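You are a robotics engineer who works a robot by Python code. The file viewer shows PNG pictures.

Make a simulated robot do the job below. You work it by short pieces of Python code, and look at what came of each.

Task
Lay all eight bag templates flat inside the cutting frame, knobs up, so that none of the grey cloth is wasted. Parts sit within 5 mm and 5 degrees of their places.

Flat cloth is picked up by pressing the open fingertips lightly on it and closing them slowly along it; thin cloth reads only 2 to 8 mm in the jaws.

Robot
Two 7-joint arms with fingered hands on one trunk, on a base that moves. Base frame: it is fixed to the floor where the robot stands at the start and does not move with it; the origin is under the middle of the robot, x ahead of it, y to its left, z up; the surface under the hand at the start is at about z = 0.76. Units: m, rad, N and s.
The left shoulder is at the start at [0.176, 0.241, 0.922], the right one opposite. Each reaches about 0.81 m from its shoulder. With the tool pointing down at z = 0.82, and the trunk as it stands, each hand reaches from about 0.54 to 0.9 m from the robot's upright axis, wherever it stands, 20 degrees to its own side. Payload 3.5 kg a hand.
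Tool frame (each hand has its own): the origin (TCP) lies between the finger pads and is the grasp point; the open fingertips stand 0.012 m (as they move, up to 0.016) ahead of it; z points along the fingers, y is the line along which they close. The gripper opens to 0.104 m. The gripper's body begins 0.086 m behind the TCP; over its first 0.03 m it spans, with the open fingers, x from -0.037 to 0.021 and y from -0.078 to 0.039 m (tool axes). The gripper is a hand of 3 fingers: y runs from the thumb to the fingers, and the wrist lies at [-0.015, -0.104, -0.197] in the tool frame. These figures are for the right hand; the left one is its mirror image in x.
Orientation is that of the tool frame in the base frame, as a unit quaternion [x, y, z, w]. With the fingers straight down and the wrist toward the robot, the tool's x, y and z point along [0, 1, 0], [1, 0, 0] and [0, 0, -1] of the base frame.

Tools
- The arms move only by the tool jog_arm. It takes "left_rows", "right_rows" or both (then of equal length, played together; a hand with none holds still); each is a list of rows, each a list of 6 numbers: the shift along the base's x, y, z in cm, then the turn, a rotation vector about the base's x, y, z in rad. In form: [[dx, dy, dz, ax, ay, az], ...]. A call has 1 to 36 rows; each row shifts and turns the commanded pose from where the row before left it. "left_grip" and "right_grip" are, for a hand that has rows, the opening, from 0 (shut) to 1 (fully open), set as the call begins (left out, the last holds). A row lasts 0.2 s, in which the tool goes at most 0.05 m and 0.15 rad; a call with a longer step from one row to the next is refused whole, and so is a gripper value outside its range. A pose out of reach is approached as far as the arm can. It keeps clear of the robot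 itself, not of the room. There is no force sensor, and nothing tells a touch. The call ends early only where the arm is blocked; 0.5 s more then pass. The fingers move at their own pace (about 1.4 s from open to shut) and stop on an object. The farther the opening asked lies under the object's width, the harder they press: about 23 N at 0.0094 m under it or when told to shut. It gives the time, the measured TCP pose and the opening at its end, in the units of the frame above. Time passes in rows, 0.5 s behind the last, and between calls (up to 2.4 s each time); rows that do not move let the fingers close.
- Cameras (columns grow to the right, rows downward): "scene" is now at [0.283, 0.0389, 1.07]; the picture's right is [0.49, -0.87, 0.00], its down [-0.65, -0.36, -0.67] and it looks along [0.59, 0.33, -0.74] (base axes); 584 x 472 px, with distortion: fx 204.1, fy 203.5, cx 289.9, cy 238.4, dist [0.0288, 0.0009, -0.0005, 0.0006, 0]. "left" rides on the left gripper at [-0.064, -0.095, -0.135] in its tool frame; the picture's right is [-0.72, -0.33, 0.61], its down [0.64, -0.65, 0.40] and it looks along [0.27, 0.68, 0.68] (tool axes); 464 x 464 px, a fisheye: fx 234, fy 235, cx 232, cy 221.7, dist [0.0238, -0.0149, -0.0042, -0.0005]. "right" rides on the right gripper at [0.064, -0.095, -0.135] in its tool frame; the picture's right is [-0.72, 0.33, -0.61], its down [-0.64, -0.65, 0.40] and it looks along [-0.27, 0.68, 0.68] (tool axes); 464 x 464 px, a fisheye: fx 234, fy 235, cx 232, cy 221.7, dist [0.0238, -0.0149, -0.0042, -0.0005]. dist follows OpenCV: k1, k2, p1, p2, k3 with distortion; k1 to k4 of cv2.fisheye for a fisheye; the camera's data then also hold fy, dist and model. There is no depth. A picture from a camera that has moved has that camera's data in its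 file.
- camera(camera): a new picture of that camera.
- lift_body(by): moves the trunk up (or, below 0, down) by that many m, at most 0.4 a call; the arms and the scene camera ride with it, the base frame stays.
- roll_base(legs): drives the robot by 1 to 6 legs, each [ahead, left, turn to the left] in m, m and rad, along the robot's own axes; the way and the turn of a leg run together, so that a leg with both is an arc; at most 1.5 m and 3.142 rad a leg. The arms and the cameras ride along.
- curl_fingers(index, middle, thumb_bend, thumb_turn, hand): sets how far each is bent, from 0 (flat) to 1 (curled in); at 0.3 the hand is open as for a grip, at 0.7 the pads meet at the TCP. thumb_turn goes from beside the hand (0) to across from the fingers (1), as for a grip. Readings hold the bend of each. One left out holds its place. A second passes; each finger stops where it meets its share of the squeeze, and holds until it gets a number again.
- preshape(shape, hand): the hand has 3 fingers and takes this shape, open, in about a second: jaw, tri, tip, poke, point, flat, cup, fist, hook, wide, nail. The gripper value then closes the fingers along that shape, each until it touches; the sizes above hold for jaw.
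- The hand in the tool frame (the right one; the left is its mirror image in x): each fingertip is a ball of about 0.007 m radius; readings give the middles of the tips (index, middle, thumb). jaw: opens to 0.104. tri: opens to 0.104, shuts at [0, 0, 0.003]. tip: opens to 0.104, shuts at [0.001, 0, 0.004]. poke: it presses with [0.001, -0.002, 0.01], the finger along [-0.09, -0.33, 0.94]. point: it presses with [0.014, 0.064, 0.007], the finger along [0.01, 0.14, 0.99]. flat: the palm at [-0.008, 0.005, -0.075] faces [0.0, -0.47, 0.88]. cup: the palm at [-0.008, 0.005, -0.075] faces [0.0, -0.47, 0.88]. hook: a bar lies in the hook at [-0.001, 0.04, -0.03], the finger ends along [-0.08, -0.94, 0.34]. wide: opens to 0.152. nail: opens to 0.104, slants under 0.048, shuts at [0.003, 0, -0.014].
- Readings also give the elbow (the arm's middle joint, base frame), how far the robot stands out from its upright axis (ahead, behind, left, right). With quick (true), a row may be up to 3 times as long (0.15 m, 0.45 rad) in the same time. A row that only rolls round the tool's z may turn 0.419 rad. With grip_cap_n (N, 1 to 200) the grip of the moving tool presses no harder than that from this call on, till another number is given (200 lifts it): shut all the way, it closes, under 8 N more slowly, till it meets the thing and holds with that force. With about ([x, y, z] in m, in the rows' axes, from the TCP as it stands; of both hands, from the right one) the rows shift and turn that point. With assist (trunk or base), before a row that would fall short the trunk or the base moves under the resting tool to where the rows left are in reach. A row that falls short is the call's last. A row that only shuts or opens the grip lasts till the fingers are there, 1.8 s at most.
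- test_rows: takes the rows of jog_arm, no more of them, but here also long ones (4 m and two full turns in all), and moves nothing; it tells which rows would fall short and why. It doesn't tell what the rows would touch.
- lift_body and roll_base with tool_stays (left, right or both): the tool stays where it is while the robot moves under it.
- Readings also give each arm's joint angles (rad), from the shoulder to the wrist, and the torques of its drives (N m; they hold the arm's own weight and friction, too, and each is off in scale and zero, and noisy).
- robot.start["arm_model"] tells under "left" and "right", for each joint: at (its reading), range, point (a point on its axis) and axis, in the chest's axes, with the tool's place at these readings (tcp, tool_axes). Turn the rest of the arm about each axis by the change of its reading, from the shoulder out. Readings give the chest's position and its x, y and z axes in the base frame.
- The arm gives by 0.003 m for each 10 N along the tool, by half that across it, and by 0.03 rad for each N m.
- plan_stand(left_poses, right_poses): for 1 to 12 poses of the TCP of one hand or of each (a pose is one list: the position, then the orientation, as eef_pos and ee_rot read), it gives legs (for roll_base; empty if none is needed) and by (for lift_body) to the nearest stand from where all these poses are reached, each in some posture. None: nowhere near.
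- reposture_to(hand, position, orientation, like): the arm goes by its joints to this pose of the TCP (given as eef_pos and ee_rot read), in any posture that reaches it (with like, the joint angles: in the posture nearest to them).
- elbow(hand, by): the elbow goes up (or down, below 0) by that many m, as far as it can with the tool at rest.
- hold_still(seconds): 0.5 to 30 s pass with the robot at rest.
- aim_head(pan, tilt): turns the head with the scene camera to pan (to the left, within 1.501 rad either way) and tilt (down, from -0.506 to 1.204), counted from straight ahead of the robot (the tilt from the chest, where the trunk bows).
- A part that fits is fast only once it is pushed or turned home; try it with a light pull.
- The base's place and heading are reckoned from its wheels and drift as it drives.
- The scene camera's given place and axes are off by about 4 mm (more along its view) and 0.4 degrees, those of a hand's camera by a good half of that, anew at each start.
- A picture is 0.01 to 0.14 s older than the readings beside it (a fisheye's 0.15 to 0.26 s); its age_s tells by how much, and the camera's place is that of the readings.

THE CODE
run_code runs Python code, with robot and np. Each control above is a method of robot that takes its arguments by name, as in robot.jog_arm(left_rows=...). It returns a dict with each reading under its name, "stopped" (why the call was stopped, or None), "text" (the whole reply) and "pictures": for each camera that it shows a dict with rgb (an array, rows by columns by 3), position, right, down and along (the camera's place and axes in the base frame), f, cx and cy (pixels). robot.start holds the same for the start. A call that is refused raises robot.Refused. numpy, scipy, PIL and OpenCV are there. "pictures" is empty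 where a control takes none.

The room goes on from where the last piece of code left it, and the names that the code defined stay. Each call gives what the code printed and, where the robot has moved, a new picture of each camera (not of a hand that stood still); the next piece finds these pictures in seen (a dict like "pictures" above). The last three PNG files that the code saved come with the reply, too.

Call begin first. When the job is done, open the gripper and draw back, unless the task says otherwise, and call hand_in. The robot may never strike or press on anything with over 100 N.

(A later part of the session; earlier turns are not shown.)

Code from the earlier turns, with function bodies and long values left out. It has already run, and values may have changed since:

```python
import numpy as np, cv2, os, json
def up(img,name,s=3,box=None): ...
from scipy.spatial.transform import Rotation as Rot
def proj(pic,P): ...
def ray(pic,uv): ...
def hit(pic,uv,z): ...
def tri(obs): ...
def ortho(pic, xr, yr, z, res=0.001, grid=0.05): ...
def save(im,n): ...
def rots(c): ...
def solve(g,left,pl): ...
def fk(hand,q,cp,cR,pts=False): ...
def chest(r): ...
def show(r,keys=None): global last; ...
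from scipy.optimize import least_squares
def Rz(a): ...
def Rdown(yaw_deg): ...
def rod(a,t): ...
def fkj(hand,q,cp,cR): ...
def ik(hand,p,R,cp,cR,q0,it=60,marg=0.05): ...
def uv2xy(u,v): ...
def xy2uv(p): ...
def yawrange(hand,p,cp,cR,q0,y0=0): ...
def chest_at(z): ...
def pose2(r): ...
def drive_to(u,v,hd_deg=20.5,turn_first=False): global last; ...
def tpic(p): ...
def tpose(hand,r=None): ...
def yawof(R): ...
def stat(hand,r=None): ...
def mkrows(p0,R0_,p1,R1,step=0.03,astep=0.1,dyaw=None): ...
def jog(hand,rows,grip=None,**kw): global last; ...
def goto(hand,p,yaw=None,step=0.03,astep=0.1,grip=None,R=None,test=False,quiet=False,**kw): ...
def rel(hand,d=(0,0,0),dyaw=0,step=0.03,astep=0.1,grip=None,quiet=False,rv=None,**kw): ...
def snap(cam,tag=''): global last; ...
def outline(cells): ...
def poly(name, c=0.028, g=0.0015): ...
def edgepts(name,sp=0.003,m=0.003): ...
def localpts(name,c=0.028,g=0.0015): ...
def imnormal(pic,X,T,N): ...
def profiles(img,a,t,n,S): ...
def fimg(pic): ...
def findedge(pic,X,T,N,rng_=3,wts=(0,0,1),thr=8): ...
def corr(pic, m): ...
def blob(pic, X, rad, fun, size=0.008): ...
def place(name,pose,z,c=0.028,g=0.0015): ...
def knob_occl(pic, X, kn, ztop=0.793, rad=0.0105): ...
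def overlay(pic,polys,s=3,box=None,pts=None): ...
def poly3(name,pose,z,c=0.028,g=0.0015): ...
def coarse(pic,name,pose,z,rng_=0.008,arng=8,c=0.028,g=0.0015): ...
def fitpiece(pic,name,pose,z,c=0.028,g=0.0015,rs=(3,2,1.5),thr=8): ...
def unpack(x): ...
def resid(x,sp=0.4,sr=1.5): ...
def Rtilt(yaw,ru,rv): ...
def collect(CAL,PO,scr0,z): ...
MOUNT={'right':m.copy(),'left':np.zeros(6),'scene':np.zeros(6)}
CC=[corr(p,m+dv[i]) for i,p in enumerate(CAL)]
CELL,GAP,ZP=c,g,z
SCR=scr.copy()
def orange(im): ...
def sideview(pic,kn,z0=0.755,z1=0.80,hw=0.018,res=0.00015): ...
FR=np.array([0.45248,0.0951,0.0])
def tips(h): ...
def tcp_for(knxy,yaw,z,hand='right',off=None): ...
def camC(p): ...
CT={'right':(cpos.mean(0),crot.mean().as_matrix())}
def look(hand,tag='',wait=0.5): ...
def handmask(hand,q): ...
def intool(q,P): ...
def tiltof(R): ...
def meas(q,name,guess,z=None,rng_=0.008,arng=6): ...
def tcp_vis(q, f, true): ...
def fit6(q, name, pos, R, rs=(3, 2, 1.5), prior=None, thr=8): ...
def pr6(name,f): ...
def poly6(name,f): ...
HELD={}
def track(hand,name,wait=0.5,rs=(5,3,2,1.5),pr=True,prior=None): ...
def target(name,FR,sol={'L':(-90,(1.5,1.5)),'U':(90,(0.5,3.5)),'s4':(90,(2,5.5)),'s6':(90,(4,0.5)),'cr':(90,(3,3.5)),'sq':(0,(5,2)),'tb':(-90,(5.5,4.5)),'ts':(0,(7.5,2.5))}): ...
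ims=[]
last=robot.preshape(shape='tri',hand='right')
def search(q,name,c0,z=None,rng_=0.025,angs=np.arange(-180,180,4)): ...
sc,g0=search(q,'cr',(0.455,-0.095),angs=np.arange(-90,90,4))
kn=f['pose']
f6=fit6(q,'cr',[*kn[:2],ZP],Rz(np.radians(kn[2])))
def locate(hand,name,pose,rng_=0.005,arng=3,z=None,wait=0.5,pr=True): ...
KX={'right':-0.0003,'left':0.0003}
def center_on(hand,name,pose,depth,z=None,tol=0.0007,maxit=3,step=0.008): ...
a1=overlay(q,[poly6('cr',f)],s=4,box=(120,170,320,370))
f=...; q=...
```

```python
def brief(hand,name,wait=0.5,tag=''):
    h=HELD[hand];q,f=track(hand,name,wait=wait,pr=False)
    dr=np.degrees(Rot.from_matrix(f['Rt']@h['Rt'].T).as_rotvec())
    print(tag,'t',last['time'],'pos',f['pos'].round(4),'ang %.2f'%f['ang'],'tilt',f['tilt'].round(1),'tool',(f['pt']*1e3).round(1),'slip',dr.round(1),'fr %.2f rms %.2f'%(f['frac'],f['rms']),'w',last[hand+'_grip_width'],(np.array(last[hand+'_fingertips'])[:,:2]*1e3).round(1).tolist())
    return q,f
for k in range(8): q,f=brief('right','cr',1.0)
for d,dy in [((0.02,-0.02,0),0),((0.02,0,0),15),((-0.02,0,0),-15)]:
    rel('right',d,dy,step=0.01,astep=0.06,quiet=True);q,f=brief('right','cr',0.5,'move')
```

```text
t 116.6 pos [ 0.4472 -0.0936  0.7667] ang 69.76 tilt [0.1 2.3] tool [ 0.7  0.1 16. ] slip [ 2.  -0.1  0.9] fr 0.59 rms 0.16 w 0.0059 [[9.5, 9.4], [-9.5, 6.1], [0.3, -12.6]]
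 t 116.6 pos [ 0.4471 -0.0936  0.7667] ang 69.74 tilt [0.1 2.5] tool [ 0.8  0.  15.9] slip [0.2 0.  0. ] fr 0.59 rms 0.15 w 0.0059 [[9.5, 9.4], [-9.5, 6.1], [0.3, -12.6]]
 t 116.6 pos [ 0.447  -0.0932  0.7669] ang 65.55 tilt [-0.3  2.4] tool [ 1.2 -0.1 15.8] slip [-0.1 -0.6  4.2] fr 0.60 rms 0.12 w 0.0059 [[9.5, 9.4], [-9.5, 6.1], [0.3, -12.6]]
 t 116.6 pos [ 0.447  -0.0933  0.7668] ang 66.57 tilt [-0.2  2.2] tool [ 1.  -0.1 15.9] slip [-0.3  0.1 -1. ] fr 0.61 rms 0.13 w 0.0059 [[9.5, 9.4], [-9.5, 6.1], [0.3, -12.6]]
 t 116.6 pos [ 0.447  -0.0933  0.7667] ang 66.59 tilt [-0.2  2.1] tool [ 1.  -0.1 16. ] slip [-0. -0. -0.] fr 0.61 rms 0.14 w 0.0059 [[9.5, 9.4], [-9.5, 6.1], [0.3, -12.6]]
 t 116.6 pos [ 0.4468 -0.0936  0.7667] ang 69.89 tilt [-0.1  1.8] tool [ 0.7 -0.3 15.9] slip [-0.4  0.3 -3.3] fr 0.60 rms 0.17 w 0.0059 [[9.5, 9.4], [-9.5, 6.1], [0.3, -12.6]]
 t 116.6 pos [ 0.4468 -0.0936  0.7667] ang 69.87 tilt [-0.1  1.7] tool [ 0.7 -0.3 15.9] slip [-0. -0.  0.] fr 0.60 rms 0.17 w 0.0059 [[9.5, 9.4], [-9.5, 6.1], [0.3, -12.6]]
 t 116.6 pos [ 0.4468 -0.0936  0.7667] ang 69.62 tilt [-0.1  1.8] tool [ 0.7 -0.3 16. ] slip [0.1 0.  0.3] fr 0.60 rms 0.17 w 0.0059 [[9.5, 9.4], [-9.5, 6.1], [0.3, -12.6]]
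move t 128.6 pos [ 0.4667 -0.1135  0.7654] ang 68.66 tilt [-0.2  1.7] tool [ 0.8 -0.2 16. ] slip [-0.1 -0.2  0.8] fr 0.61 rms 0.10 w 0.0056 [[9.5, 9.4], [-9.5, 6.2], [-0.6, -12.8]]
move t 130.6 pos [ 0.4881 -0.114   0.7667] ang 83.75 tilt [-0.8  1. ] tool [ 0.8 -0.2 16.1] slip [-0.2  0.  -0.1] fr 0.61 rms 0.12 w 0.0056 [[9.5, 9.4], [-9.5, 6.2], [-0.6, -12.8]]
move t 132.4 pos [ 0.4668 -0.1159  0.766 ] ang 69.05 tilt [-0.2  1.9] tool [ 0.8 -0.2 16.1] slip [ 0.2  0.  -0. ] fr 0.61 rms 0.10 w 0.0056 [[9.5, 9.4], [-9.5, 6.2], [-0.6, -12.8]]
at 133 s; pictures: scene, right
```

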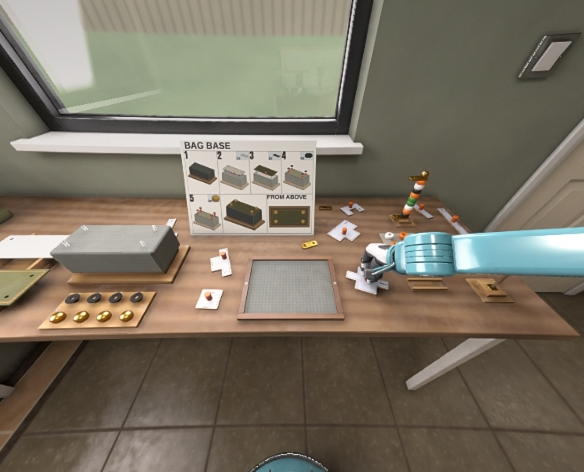

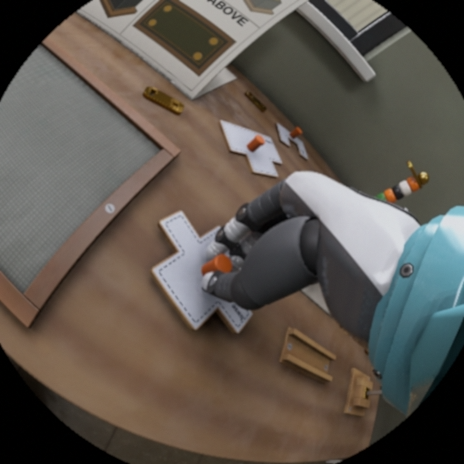

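```python
def look(hand,tag='',wait=0.5):
    global last
    if wait: last=robot.hold_still(seconds=wait)
    p=snap(hand,tag);t,Rc=CT[hand]
    Rt=camC(p)@Rc.T;pt=p['position']-Rt@t
    q=corr(p,MOUNT[hand]);q['Rt']=Rt;q['pt']=pt;q['raw']=p
    q['mask']=handmask(hand,q)
    return q
for k in range(8): q,f=brief('right','cr',0.7,'cap6')
print(last['text'])
```

```text
cap6 t 133.6 pos [ 0.4668 -0.1159  0.7662] ang 69.09 tilt [-0.2  1.9] tool [ 0.8 -0.2 16. ] slip [ 0. -0. -0.] fr 0.61 rms 0.10 w 0.0056 [[9.5, 9.4], [-9.5, 6.2], [-0.6, -12.8]]
cap6 t 134.3 pos [ 0.4668 -0.1159  0.7661] ang 69.09 tilt [-0.2  1.9] tool [ 0.8 -0.2 16. ] slip [-0.  0. -0.] fr 0.61 rms 0.10 w 0.0056 [[9.5, 9.4], [-9.5, 6.2], [-0.6, -12.8]]
cap6 t 135.0 pos [ 0.4668 -0.1159  0.7661] ang 69.07 tilt [-0.2  1.9] tool [ 0.8 -0.3 16. ] slip [ 0. -0.  0.] fr 0.61 rms 0.10 w 0.0056 [[9.5, 9.4], [-9.5, 6.2], [-0.6, -12.8]]
cap6 t 135.7 pos [ 0.4668 -0.1159  0.766 ] ang 69.09 tilt [-0.2  1.9] tool [ 0.8 -0.2 16.1] slip [-0.  0. -0.] fr 0.61 rms 0.10 w 0.0056 [[9.5, 9.4], [-9.5, 6.2], [-0.6, -12.8]]
cap6 t 136.4 pos [ 0.4668 -0.1159  0.7661] ang 69.09 tilt [-0.2  1.9] tool [ 0.8 -0.2 16. ] slip [0. 0. 0.] fr 0.61 rms 0.10 w 0.0056 [[9.5, 9.4], [-9.5, 6.2], [-0.6, -12.8]]
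cap6 t 137.1 pos [ 0.4668 -0.1158  0.7661] ang 69.08 tilt [-0.2  1.9] tool [ 0.8 -0.3 16. ] slip [ 0. -0.  0.] fr 0.61 rms 0.10 w 0.0056 [[9.5, 9.4], [-9.5, 6.2], [-0.6, -12.8]]
cap6 t 137.8 pos [ 0.4668 -0.1159  0.7661] ang 69.10 tilt [-0.2  1.8] tool [ 0.8 -0.2 16. ] slip [-0. -0. -0.] fr 0.61 rms 0.10 w 0.0056 [[9.5, 9.4], [-9.5, 6.2], [-0.6, -12.8]]
cap6 t 138.5 pos [ 0.4668 -0.1159  0.7661] ang 69.10 tilt [-0.2  1.8] tool [ 0.8 -0.2 16.1] slip [-0.  0. -0.] fr 0.61 rms 0.10 w 0.0056 [[9.5, 9.4], [-9.5, 6.2], [-0.6, -12.8]]
time: 138.5
left_eef_pos: [0.1274, 0.5798, 1.2115]
left_ee_rot: [0.571, 0.821, -0.001, 0.001]
left_grip_width: 0.1035
left_shape: jaw
left_bend: [0.3, 0.3, 0.3, 0.97]
left_fingertips: [[-0.0063, 0.0582, 0.0022], [0.0106, 0.0586, 0.0032], [-0.0005, -0.059, 0.0017]]
left_joint angles: [0.525, 2.082, 0.497, 1.731, 2.053, -1.566, 0.38]
left_joint torques: [3.47, 8.35, 4.53, -1.59, -0.13, 0.55, 0.03]
left_elbow: [-0.1961, 0.5582, 1.2401]
right_eef_pos: [0.4778, 0.0556, 0.782]
right_ee_rot: [0.569, 0.822, -0.001, -0.003]
right_grip_width: 0.0056
right_shape: tri
right_bend: [0.67, 0.7, 0.66, 1.0]
right_fingertips: [[0.0095, 0.0094, 0.0043], [-0.0095, 0.0062, 0.0039], [-0.0006, -0.0128, 0.0033]]
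right_joint angles: [1.974, 0.862, -2.107, 2.056, -2.395, 1.009, -1.607]
right_joint torques: [11.77, -0.92, 6.91, -0.12, -0.42, -0.01, -0.03]
right_elbow: [0.3553, -0.2491, 1.0952]
trunk travel left (down, up): [-0.174, 0.58]
robot x, y, heading: [-0.1066, 0.0635, 0.357]
stands out: [0.595, 0.24, 0.57, 0.526]
chest position: [-0.025, 0.0939, 1.0816]
chest axes: [[0.9083, 0.3372, -0.2473], [-0.348, 0.9375, 0.0], [0.2319, 0.0861, 0.9689]]
head pan, tilt: [-0.002, 0.749]
at 139 s; pictures: scene
```

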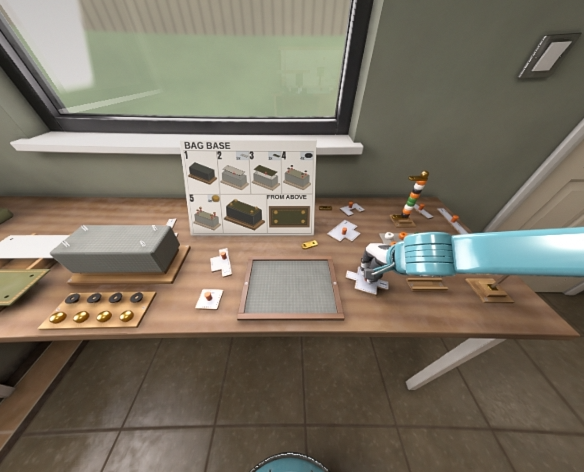

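```python
def rim_model():
    # columns: side sign u, side sign v, along coordinate, kind (0 inner,1 outer)
    L=[]
    for kind in(0,1):
        for su in(-1,1):
            for t in np.arange(-0.105,0.1051,0.005):L.append((su,0,t,kind))
        for sv in(-1,1):
            for t in np.arange(-0.0775,0.0776,0.005):
                if abs(t)>0.007:L.append((0,sv,t,kind))
    return np.array(L)
RM=rim_model()
RIM=dict(hu=0.085,hv=0.11285,wd=0.013,z=0.769,b=np.zeros(2))
def rim_pts(FR,RIM,typ=None):
    su,sv,t,kind=RM.T
    off=kind*RIM['wd']
    if typ is not None: off=off+np.where(typ==1,RIM['b'][0],0)
    X=np.c_[np.where(su!=0,su*(RIM['hu']+off),t),np.where(sv!=0,sv*(RIM['hv']+off),t),np.zeros(len(t))]
    N=np.c_[su,sv,0*t]*np.where(kind==0,-1,1)[:,None];T=np.c_[np.abs(sv),np.abs(su),0*t]
    R=Rz(np.radians(FR[2]));return X@R.T+[FR[0],FR[1],RIM['z']],T@R.T,N@R.T
def rim_obs(q,FR,rr=2,extra=None):
    X,T,N=rim_pts(FR,RIM);C=q['position'];s=((C-X)[:,:2]*N[:,:2]).sum(1)/(C[2]-X[:,2]);kind=RM[:,3]
    e1,n,ok1,_=findedge(q,X,T,N,rr,wts=(0.6,0.4,0),thr=5)
    e2,n,ok2,_=findedge(q,X,T,N,rr,wts=(1,-1,0),thr=3)
    typ=np.where((kind==0)&(s<0.03),1,0)
    ok=np.where(typ==1,ok2,ok1&np.where(kind==0,s>0.3,s>0.12));e=np.where(typ[:,None]==1,e2,e1)
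    ok&=np.linalg.norm(X-C,axis=1)<0.36
    if extra is not None:
        a=np.clip(np.round(proj(q,X)).astype(int),0,463);ok&=~extra[a[:,1],a[:,0]]
    return dict(e=e,n=n,ok=ok,typ=typ)
RO=[rim_obs(p,FR) for p in CC]
def rres(x):
    R_=dict(hu=x[3]*1e-3,hv=x[4]*1e-3,wd=x[5]*1e-3,z=x[6]*1e-3,b=[x[7]*1e-3]);fr=[x[0]*1e-3,x[1]*1e-3,x[2]]
    return np.concatenate([((proj(p,rim_pts(fr,R_,o_['typ'])[0])-o_['e'])*o_['n']).sum(1)[o_['ok']] for p,o_ in zip(CC,RO)])
o2=least_squares(rres,[452.48,95.1,0,85,112.85,13,769,0],loss='cauchy',f_scale=0.3);print(o2.x.round(3),np.median(np.abs(o2.fun)),len(o2.fun))
x=o2.x;RIM=dict(hu=x[3]*1e-3,hv=x[4]*1e-3,wd=x[5]*1e-3,z=x[6]*1e-3,b=[x[7]*1e-3]);FR=np.array([x[0]*1e-3,x[1]*1e-3,x[2]])
for kind in(0,1):
  for ty in (0,1):
    for su,sv in[(1,0),(-1,0),(0,1),(0,-1)]:
        rr=np.concatenate([((proj(p,rim_pts(FR,RIM,o_['typ'])[0])-o_['e'])*o_['n']).sum(1)[o_['ok']&(RM[:,0]==su)&(RM[:,1]==sv)&(RM[:,3]==kind)&(o_['typ']==ty)] for p,o_ in zip(CC,RO)])
        if len(rr):print(kind,ty,su,sv,len(rr),np.median(rr).round(2),np.std(rr).round(2))
SCRL=(SCR-[FR[0],FR[1],0])@Rz(np.radians(FR[2]));print(SCRL)
for d,dy in [((0.03,0,0.002),25),((-0.03,0,0),-40),((0.0,0.0,0),15)]:
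    rel('right',d,dy,step=0.02,astep=0.08,quiet=True);q,f=brief('right','cr',0.5,'move')
```

```text
[452.691  95.17    0.117  85.537 113.235  12.604 768.073  -0.919] 0.11235478857718284 1112
0 0 1 0 457 -0.01 0.14
0 0 -1 0 91 0.05 0.24
0 0 0 1 104 0.01 0.14
0 0 0 -1 73 -0.17 0.25
0 1 -1 0 121 -0.1 0.26
0 1 0 -1 176 0.03 0.19
1 0 0 -1 90 0.01 0.07
[[ 0.00005541  0.11944573  0.76951125]
 [-0.00033472 -0.1195898   0.76985826]]
move t 140.6 pos [ 0.4959 -0.1131  0.7674] ang 94.09 tilt [-0.7  1.4] tool [ 0.8 -0.3 16.3] slip [-0.2 -0.  -0.1] fr 0.61 rms 0.13 w 0.0056 [[9.5, 9.4], [-9.5, 6.2], [-0.6, -12.8]]
move t 143.3 pos [ 0.4679 -0.1133  0.7673] ang 54.32 tilt [0.3 1.9] tool [ 0.8 -0.3 16.2] slip [ 0.5  0.1 -0.2] fr 0.61 rms 0.10 w 0.0056 [[9.5, 9.4], [-9.5, 6.2], [-0.6, -12.8]]
move t 145.1 pos [ 0.4663 -0.1141  0.7673] ang 69.49 tilt [-0.2  2.1] tool [ 0.9 -0.3 16.1] slip [ 0.  -0.1  0. ] fr 0.61 rms 0.10 w 0.0056 [[9.5, 9.4], [-9.5, 6.2], [-0.6, -12.8]]
at 145 s; pictures: scene
```

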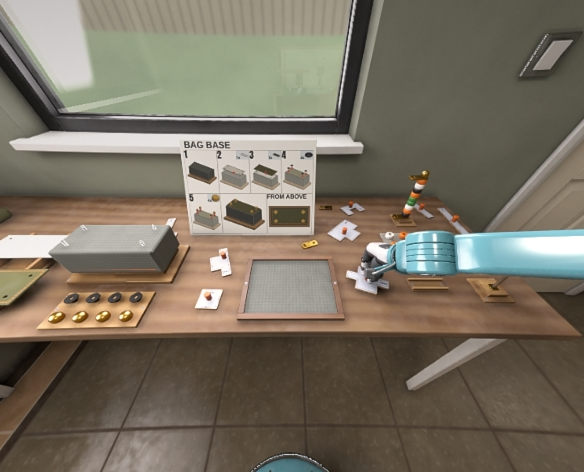

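```python
PLACED={}   # name -> pose in frame coordinates (u,v,deg)
ZIN=0.7655  # guess for the top of a piece on the cloth
def f2t(pl,FR):
    p=Rz(np.radians(FR[2]))[:2,:2]@np.array(pl[:2]);return np.array([FR[0]+p[0],FR[1]+p[1],pl[2]+FR[2]])
def t2f(po,FR):
    p=Rz(np.radians(-FR[2]))[:2,:2]@(np.array(po[:2])-FR[:2]);return np.array([p[0],p[1],po[2]-FR[2]])
def polymask(q,P3,th=0.006,dil=7):
    mk=np.zeros(q['rgb'].shape[:2],np.uint8)
    for dz in(0,-th):
        Q=np.vstack([np.linspace(P3[k],P3[(k+1)%len(P3)],6) for k in range(len(P3))])+[0,0,dz];uv=proj(q,Q)
        if uv.min()>-500: cv2.fillPoly(mk,[np.round(uv).astype(np.int32)],1)
    return cv2.dilate(mk,np.ones((dil,dil),np.uint8))>0
def knobmask(q,poses):
    mk=np.zeros(q['rgb'].shape[:2],np.uint8)
    for po in poses:
        th=np.linspace(0,2*np.pi,12);P=np.vstack([np.c_[po[0]+0.0105*np.cos(th),po[1]+0.0105*np.sin(th),0*th+z] for z in(0.766,0.789)]);uv=proj(q,P)
        if uv.min()>-500: cv2.fillConvexPoly(mk,cv2.convexHull(np.round(uv).astype(np.int32)),1)
    return mk>0
def static_obs(q,FR,rr,extra=None,pieces=True):
    q2=dict(q);mk=q['mask'] if q.get('mask') is not None else np.zeros(q['rgb'].shape[:2],bool)
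    if extra is not None:mk=mk|extra
    mk=mk|knobmask(q,[f2t(v,FR) for v in PLACED.values()]);q2['mask']=mk
    ro=rim_obs(q2,FR,rr);so=[]
    for s in(0,1):
        X=SCRL[s]@Rz(np.radians(FR[2])).T+[FR[0],FR[1],0];uv=blob(q2,X,0.004,lambda im:im[...,2],size=0.007)
        if uv is not None:
            a=np.round(uv).astype(int)
            if not mk[max(a[1]-6,0):a[1]+7,max(a[0]-6,0):a[0]+7].any():so.append((s,uv))
    return ro,so
def static_res(q,FR,ro,so):
    r=((proj(q,rim_pts(FR,RIM,ro['typ'])[0])-ro['e'])*ro['n']).sum(1)[ro['ok']]
    r=0.3*np.sign(r)*np.sqrt(np.log1p((r/0.3)**2))/0.6
    rs=[(proj(q,SCRL[s]@Rz(np.radians(FR[2])).T+[FR[0],FR[1],0])-uv)/0.15 for s,uv in so]
    rs=[2*np.sign(a)*np.sqrt(np.log1p((a/2)**2)) for a in rs]
    return np.concatenate([r]+rs)
def moved(q,x):
    # perturb camera (and tool) in table axes: x[:3] mm, x[3:] mrad
    p=dict(q);R=Rot.from_rotvec(x[3:]*1e-3).as_matrix();p['position']=q['position']+x[:3]*1e-3
    for k in('right','down','along'):p[k]=R@q[k]
    if 'Rt' in q: p['Rt']=R@q['Rt'];p['pt']=p['position']+R@(q['pt']-q['position'])
    return p
def camfix(q,FR,extra=None,sp=0.6,sr=1.5,pr=False):
    x=np.zeros(6)
    for rr in(2.5,1.5):
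        ro,so=static_obs(moved(q,x),FR,rr,extra)
        o=least_squares(lambda x:np.r_[static_res(moved(q,x),FR,ro,so),x[:3]/sp,x[3:]/sr],x);x=o.x
    p=moved(q,x);p['ro']=ro;p['so']=so;p['fix']=x
    if pr:print('   camfix',x.round(2),'rim pts',ro['ok'].sum(),'screws',len(so),'rms',np.sqrt(np.mean(o.fun**2)).round(2))
    return p
def trackf(hand,name,wait=0.5,rs=(5,3,2,1.5),tag='',fix=True):
    q=look(hand,wait=wait);h=HELD[hand]
    g=dict(pos=q['pt']+q['Rt']@h['pt'],R=q['Rt']@h['Rt'])
    if fix:q=camfix(q,FR,extra=polymask(q,poly6(name,g),dil=11))
    f=fit6(q,name,q['pt']+q['Rt']@h['pt'],q['Rt']@h['Rt'],rs=rs)
    dr=np.degrees(Rot.from_matrix(f['Rt']@h['Rt'].T).as_rotvec());tg=target(name,FR)
    da=(f['ang']-tg[2]+90)%180-90 if name in('cr','s4','s6') else ((f['ang']-tg[2]+45)%90-45 if name=='sq' else (f['ang']-tg[2]+180)%360-180)
    f['err']=np.r_[(f['pos'][:2]-tg[:2])*1e3,da]
    print(tag,'t',last['time'],'err mm/deg',f['err'].round(2),'z %.4f'%f['pos'][2],'tilt',f['tilt'].round(1),'tool',(f['pt']*1e3).round(1),'slip',dr.round(1),'fr %.2f rms %.2f'%(f['frac'],f['rms']),'w',last[hand+'_grip_width'],'yaw %.1f'%yawof(q['Rt']),('fix',q['fix'].round(1).tolist(),int(q['ro']['ok'].sum()),len(q['so'])) if fix else '')
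    if f['frac']<0.2: raise RuntimeError('lost the piece')
    HELD[hand]=f;return q,f
def move_piece(hand,q,f,pos,ang,step=0.01,astep=0.06,level=True,quiet=True):
    if level: dR=Rz(np.radians(ang))@f['R'].T
    else: dR=Rz(np.radians(ang-f['ang']))
    d=np.array(pos)+dR@(q['pt']-f['pos'])-q['pt']
    return rel(hand,d,rv=Rot.from_matrix(dR).as_rotvec(),step=step,astep=astep,quiet=quiet)
def view(q,name,f,s=4,half=110,extra=True):
    c_=np.round(proj(q,f['pos'])).astype(int);box=(max(c_[0]-half,0),max(c_[1]-half,0),c_[0]+half,c_[1]+half)
    return overlay(q,[poly6(name,f)],s=s,box=box,pts=np.vstack([f['e'][f['ok']]]+([q['ro']['e'][q['ro']['ok']]] if 'ro' in q else [])))
tg=target('cr',FR)
move_piece('right',q,f,[*f['pos'][:2],0.781],f['ang'],step=0.005)
q,f=trackf('right','cr',tag='up')
move_piece('right',q,f,[*tg[:2],0.781],tg[2],step=0.015,quiet=False)
q,f=trackf('right','cr',tag='over')
move_piece('right',q,f,[*tg[:2],0.772],tg[2],step=0.004)
q,f=trackf('right','cr',tag='low')
save(view(q,'cr',f,3,200),'a.png')
```

```text
up t 146.5 err mm/deg [  -0.36 -238.04  -20.99] z 0.7809 tilt [-0.3  0.6] tool [ 0.9 -0.4 16.1] slip [ 0.3 -0.1  0.2] fr 0.61 rms 0.12 w 0.0056 yaw 0.2 ('fix', [-0.3, 0.7, -0.2, 1.4, 0.4, -0.9], 103, 1)
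right t 150.1 uvz [0.4682 0.1211 0.798 ] yaw 20.93 tilt [ 1.63 -2.1 ] w 0.0056 elbow [ 0.329 -0.196  1.081] q [1.88, 0.265, -1.916, 1.798, -2.323, 1.042, -1.66] stopped None
over t 150.6 err mm/deg [ 0.27 -0.5  -0.18] z 0.7810 tilt [ 0.2 -0.1] tool [ 0.9 -0.5 16.1] slip [ 0.1 -0.2  0.1] fr 0.61 rms 0.15 w 0.0056 yaw 21.0 ('fix', [-0.2, 0.3, -0.4, 1.5, 0.6, -0.3], 115, 2)
low t 152.1 err mm/deg [-0.44 -0.03  0.13] z 0.7714 tilt [ 0.2 -0.5] tool [ 0.7 -0.3 16.5] slip [-0.5  0.3 -0.3] fr 0.61 rms 0.15 w 0.0056 yaw 21.0 ('fix', [-0.2, 0.0, 1.0, -0.1, 0.4, -0.8], 110, 2)
at 152 s; pictures: scene, right, a.png
```

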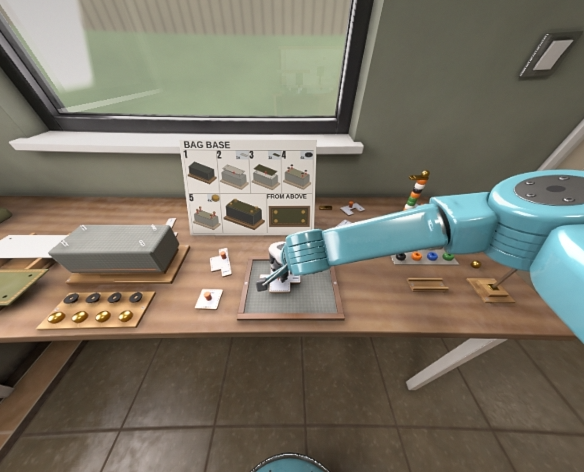

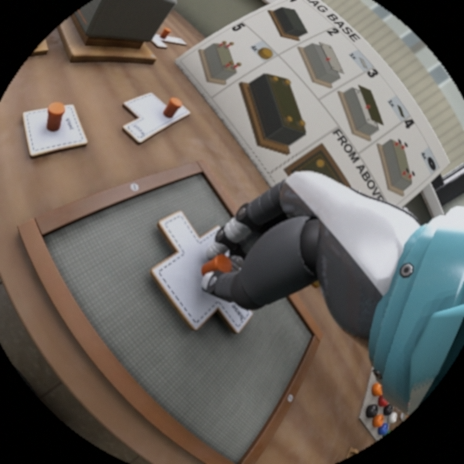

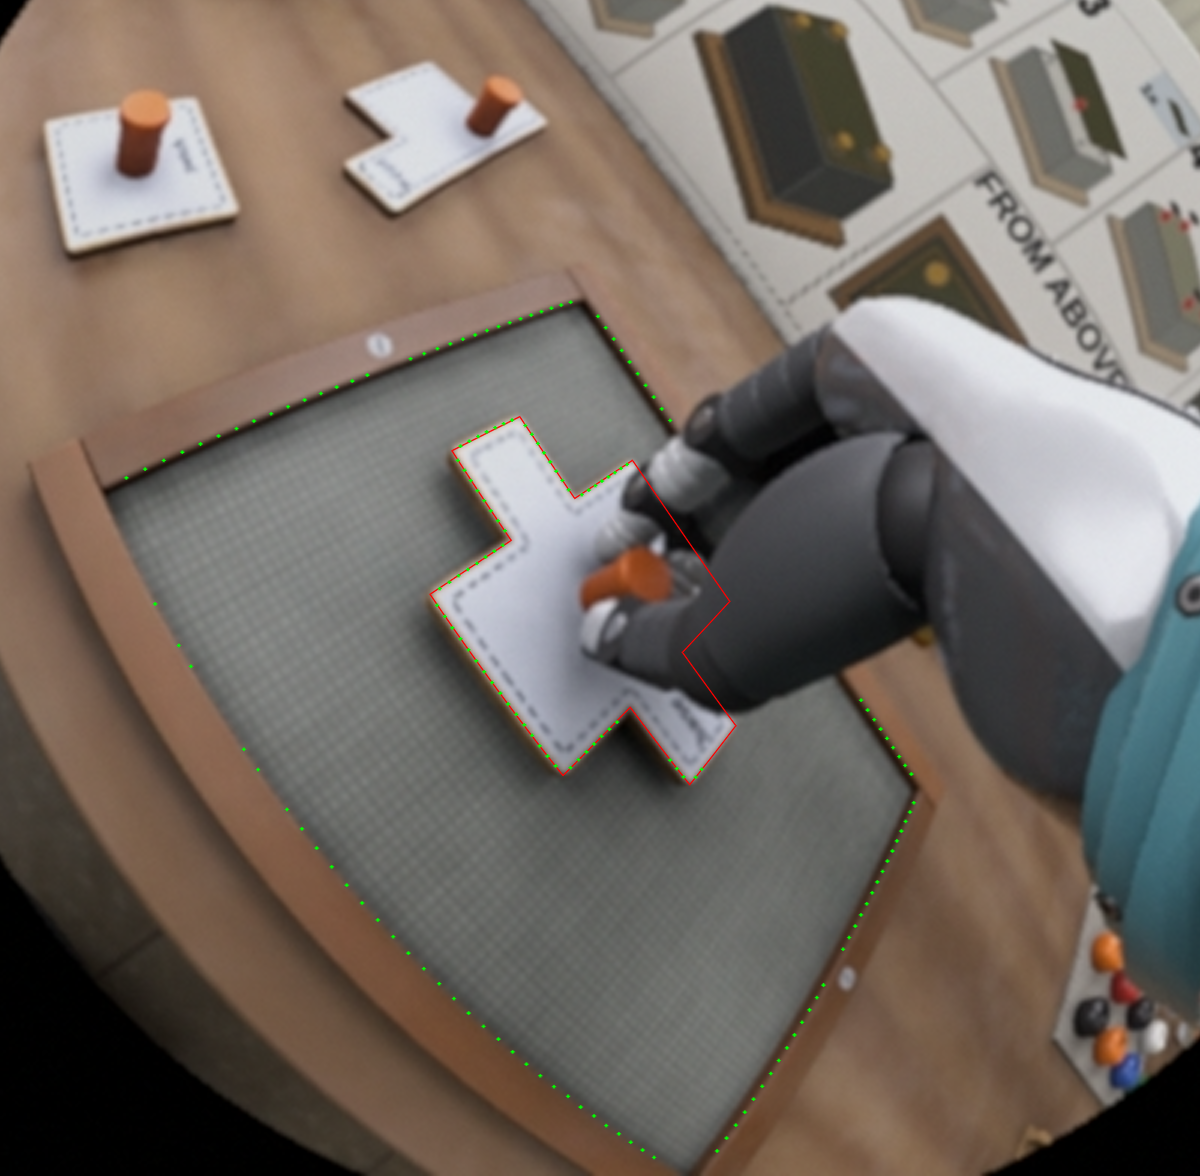

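```python
for zt in(0.768,0.766,0.7648):
    move_piece('right',q,f,[*tg[:2],zt],tg[2],step=0.002,level=False)
    q,f=trackf('right','cr',tag='z%.4f'%zt);print('   tcp z',q['pt'][2].round(4))
    if f['pos'][2]>zt+0.0012:break
```

```text
z0.7680 t 153.2 err mm/deg [0.23 1.1  0.16] z 0.7688 tilt [ 0.2 -0.6] tool [ 0.6 -0.2 16.8] slip [-0.2 -0.  -0. ] fr 0.61 rms 0.17 w 0.0056 yaw 21.0 ('fix', [-0.3, 0.4, 0.4, 0.1, 0.4, 0.2], 104, 2)
   tcp z 0.7855
z0.7660 t 154.3 err mm/deg [0.4  0.01 0.23] z 0.7662 tilt [ 0.1 -0.6] tool [ 0.6 -0.3 16.3] slip [ 0.2 -0.  -0.1] fr 0.61 rms 0.13 w 0.0054 yaw 21.0 ('fix', [0.9, -0.2, 0.1, -0.1, 0.2, -0.1], 100, 2)
   tcp z 0.7825
z0.7648 t 155.5 err mm/deg [-0.44  0.12  0.16] z 0.7664 tilt [ 0.2 -0.4] tool [ 0.6 -0.1 15.4] slip [0.1 0.  0.1] fr 0.60 rms 0.14 w 0.0065 yaw 21.0 ('fix', [0.2, 0.2, -0.2, 0.9, 0.0, -0.4], 104, 2)
   tcp z 0.7817
at 156 s; pictures: scene, right
```

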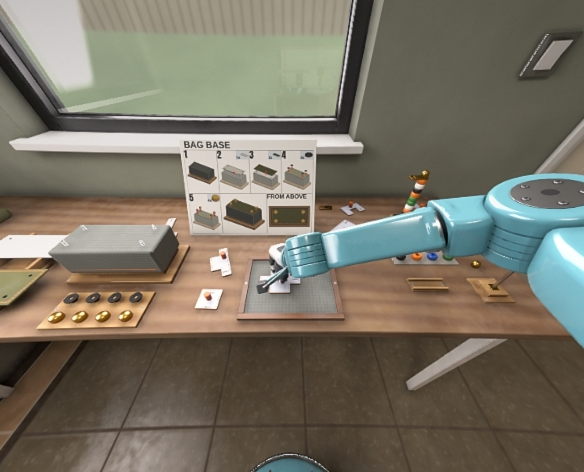

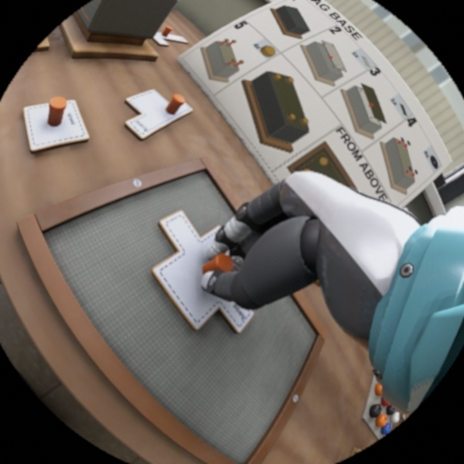

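```python
ZIN=0.7661
jog('right',[[0]*6]*3,grip=0.27)
q,f=trackf('right','cr',tag='open')
rel('right',(0,0,0.035),step=0.008,quiet=True)
def survey(hand,names_=None,wait=0.5,store=True,q=None):
    if q is None:q=look(hand,wait=wait)
    q=camfix(q,FR);out={}
    km=knobmask(q,[f2t(v,FR) for v in PLACED.values()]);q2=dict(q);q2['mask']=q['mask']|km
    for n in names_ or list(PLACED):
        po=f2t(PLACED[n],FR);f=fitpiece(q2,n,po,ZIN,CELL,GAP,rs=(2,1.5,1.2))
        if f is None or f['frac']<0.25: print('  ',n,'not seen');continue
        pl=t2f(f['pose'],FR);t0=t2f(target(n,FR),FR);per={'cr':180,'s4':180,'s6':180,'sq':90}.get(n,360)
        err=np.r_[(pl-t0)[:2]*1e3,((pl-t0)[2]+per/2)%per-per/2];out[n]=(pl,f)
        print('  ',n,'err',err.round(2),'frac %.2f rms %.2f'%(f['frac'],f['rms']))
        if store:PLACED[n]=pl
    print('   fix',q['fix'].round(1),q['ro']['ok'].sum(),len(q['so']))
    return q,out
PLACED['cr']=t2f([*f['pos'][:2],f['ang']],FR)
q,out=survey('right')
```

```text
open t 158.2 err mm/deg [-0.63  0.43  0.31] z 0.7663 tilt [ 0.2 -0.4] tool [ 0.6  0.9 15.3] slip [-0.4 -0.1 -0.1] fr 0.54 rms 0.17 w 0.0301 yaw 21.0 ('fix', [-0.8, 0.4, -0.4, 1.0, 1.0, -1.2], 93, 2)
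   cr err [-1.    0.41  0.12] frac 0.83 rms 0.18
   fix [ 1.1 -0.  -1.   1.6 -0.5  0.2] 120 2
at 160 s; pictures: scene, right
```

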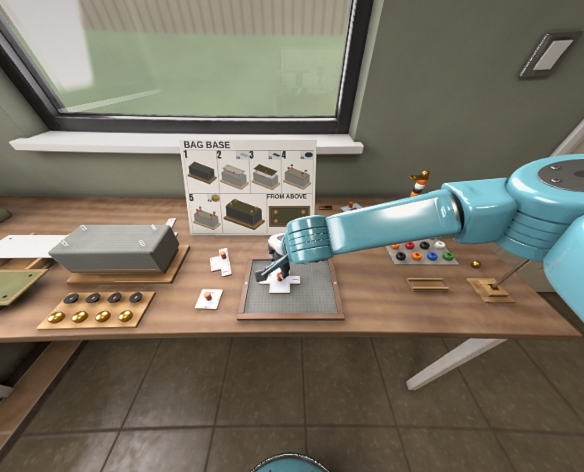

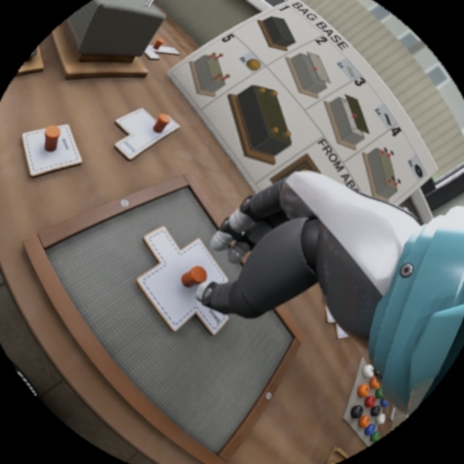

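```python
VIEWS=[q]
for pos,yaw in[((0.47,0.08,0.83),0),((0.48,0.07,0.83),-40),((0.50,0.02,0.83),-75)]:
    goto('right',pos,yaw,quiet=True);q,out=survey('right',store=False);VIEWS.append(q)
for q in VIEWS:
    po=f2t(PLACED['cr'],FR);f6=fit6(q,'cr',[*po[:2],ZIN],Rz(np.radians(po[2])));print(((f6['pos'][:2]-tg[:2])*1e3).round(2),f6['pos'][2].round(4),(f6['ang']-tg[2]).round(2),f6['tilt'].round(2),f6['frac'])
def joint_fit(VIEWS,name,zfree=True):
    po=f2t(PLACED[name],FR);obs=[]
    for q in VIEWS:
        q2=dict(q);q2['mask']=q['mask']|knobmask(q,[f2t(v,FR) for v in PLACED.values()])
        f=fitpiece(q2,name,po,ZIN,CELL,GAP,rs=(2,1.5,1.2))
        if f and f['frac']>0.2:obs.append((q,f))
    def rs_(x):return np.concatenate([((proj(q,place(name,[x[0]*1e-3,x[1]*1e-3,x[2]],x[3]*1e-3,CELL,x[4]*1e-3)[0])-f['e'])*f['n']).sum(1)[f['ok']] for q,f in obs]+[[(x[3]-ZIN*1e3)*(0.1 if zfree else 100)]])
    o=least_squares(rs_,[po[0]*1e3,po[1]*1e3,po[2],ZIN*1e3,GAP*1e3]);x=o.x
    pl=t2f([x[0]*1e-3,x[1]*1e-3,x[2]],FR);t0=t2f(target(name,FR),FR);per={'cr':180,'s4':180,'s6':180,'sq':90}.get(name,360)
    print(name,'joint err',np.r_[(pl-t0)[:2]*1e3,((pl-t0)[2]+per/2)%per-per/2].round(2),'z %.2f gap %.2f'%(x[3],x[4]),'views',len(obs),'rms %.2f'%np.sqrt(np.mean(o.fun**2)))
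    return pl,x[3]*1e-3
pl,zz=joint_fit(VIEWS,'cr');stat('right')
```

```text
cr err [-1.28  0.52  0.1 ] frac 0.94 rms 0.18
   fix [-0.4  0.8  0.1  1.2  0.7  0.3] 72 2
   cr err [-2.03 -0.08  0.06] frac 1.00 rms 0.20
   fix [-0.3 -0.7 -0.6  0.1  0.8  0.3] 85 1
   cr err [-3.16  0.55  0.12] frac 0.94 rms 0.17
   fix [-0.2 -0.2 -0.8  0.2 -0.9 -0.7] 84 0
[-1.18  0.44] 0.7665 0.19 [ 0.08 -0.39] 0.8272727272727273
[-1.27  0.49] 0.766 0.21 [ 0.26 -0.76] 0.9363636363636364
[-2.12  0.04] 0.7667 0.12 [ 0.47 -0.19] 1.0
[-3.13  0.53] 0.7661 0.09 [0.18 0.44] 0.9272727272727272
cr joint err [-2.31  0.63  0.1 ] z 768.38 gap 1.39 views 4 rms 0.16
right t 166.6 uvz [0.4975 0.018  0.831 ] yaw -74.97 tilt [0.12 0.11] w 0.0288 elbow [ 0.334 -0.125  1.086] q [1.888, 0.038, -1.836, 1.265, -1.805, 1.864, -0.646] stopped None
at 167 s; pictures: scene, right
```

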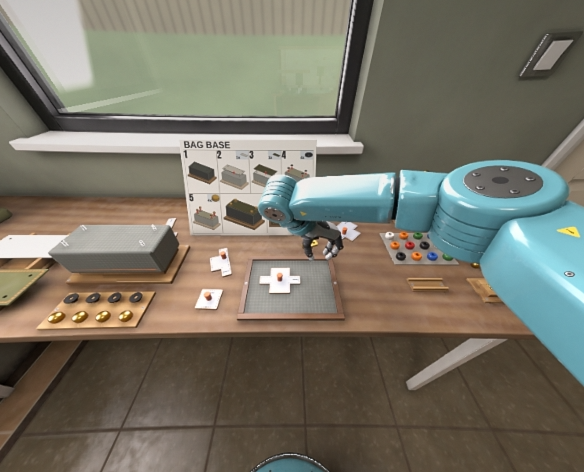

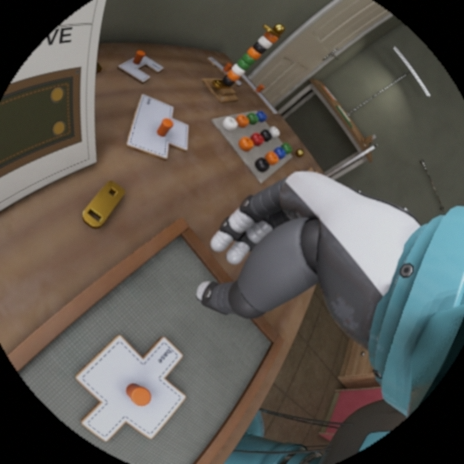

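```python
q,out=survey('right',store=False,wait=3)
a1=overlay(q,[poly3('cr',f2t(out['cr'][0],FR),ZIN,CELL,GAP)],s=3,pts=q['ro']['e'][q['ro']['ok']]);save(a1,'a.png')
goto('right',(0.468,0.121,0.82),21,quiet=True);q,out=survey('right',store=False)
save(np.hstack([ortho(v,(0.345,0.56),(-0.04,0.23),0.768,0.0003) for v in (VIEWS[-1],q)]),'b.png')
```

```text
cr err [-3.14  0.58  0.08] frac 0.94 rms 0.18
   fix [-0.2 -0.2 -0.8  0.3 -0.7 -0.5] 84 0
   cr err [-1.1   0.28  0.05] frac 0.82 rms 0.15
   fix [ 0.6  0.2 -0.1  0.6 -0.4  1.2] 118 2
at 174 s; pictures: scene, right, a.png, b.png
```

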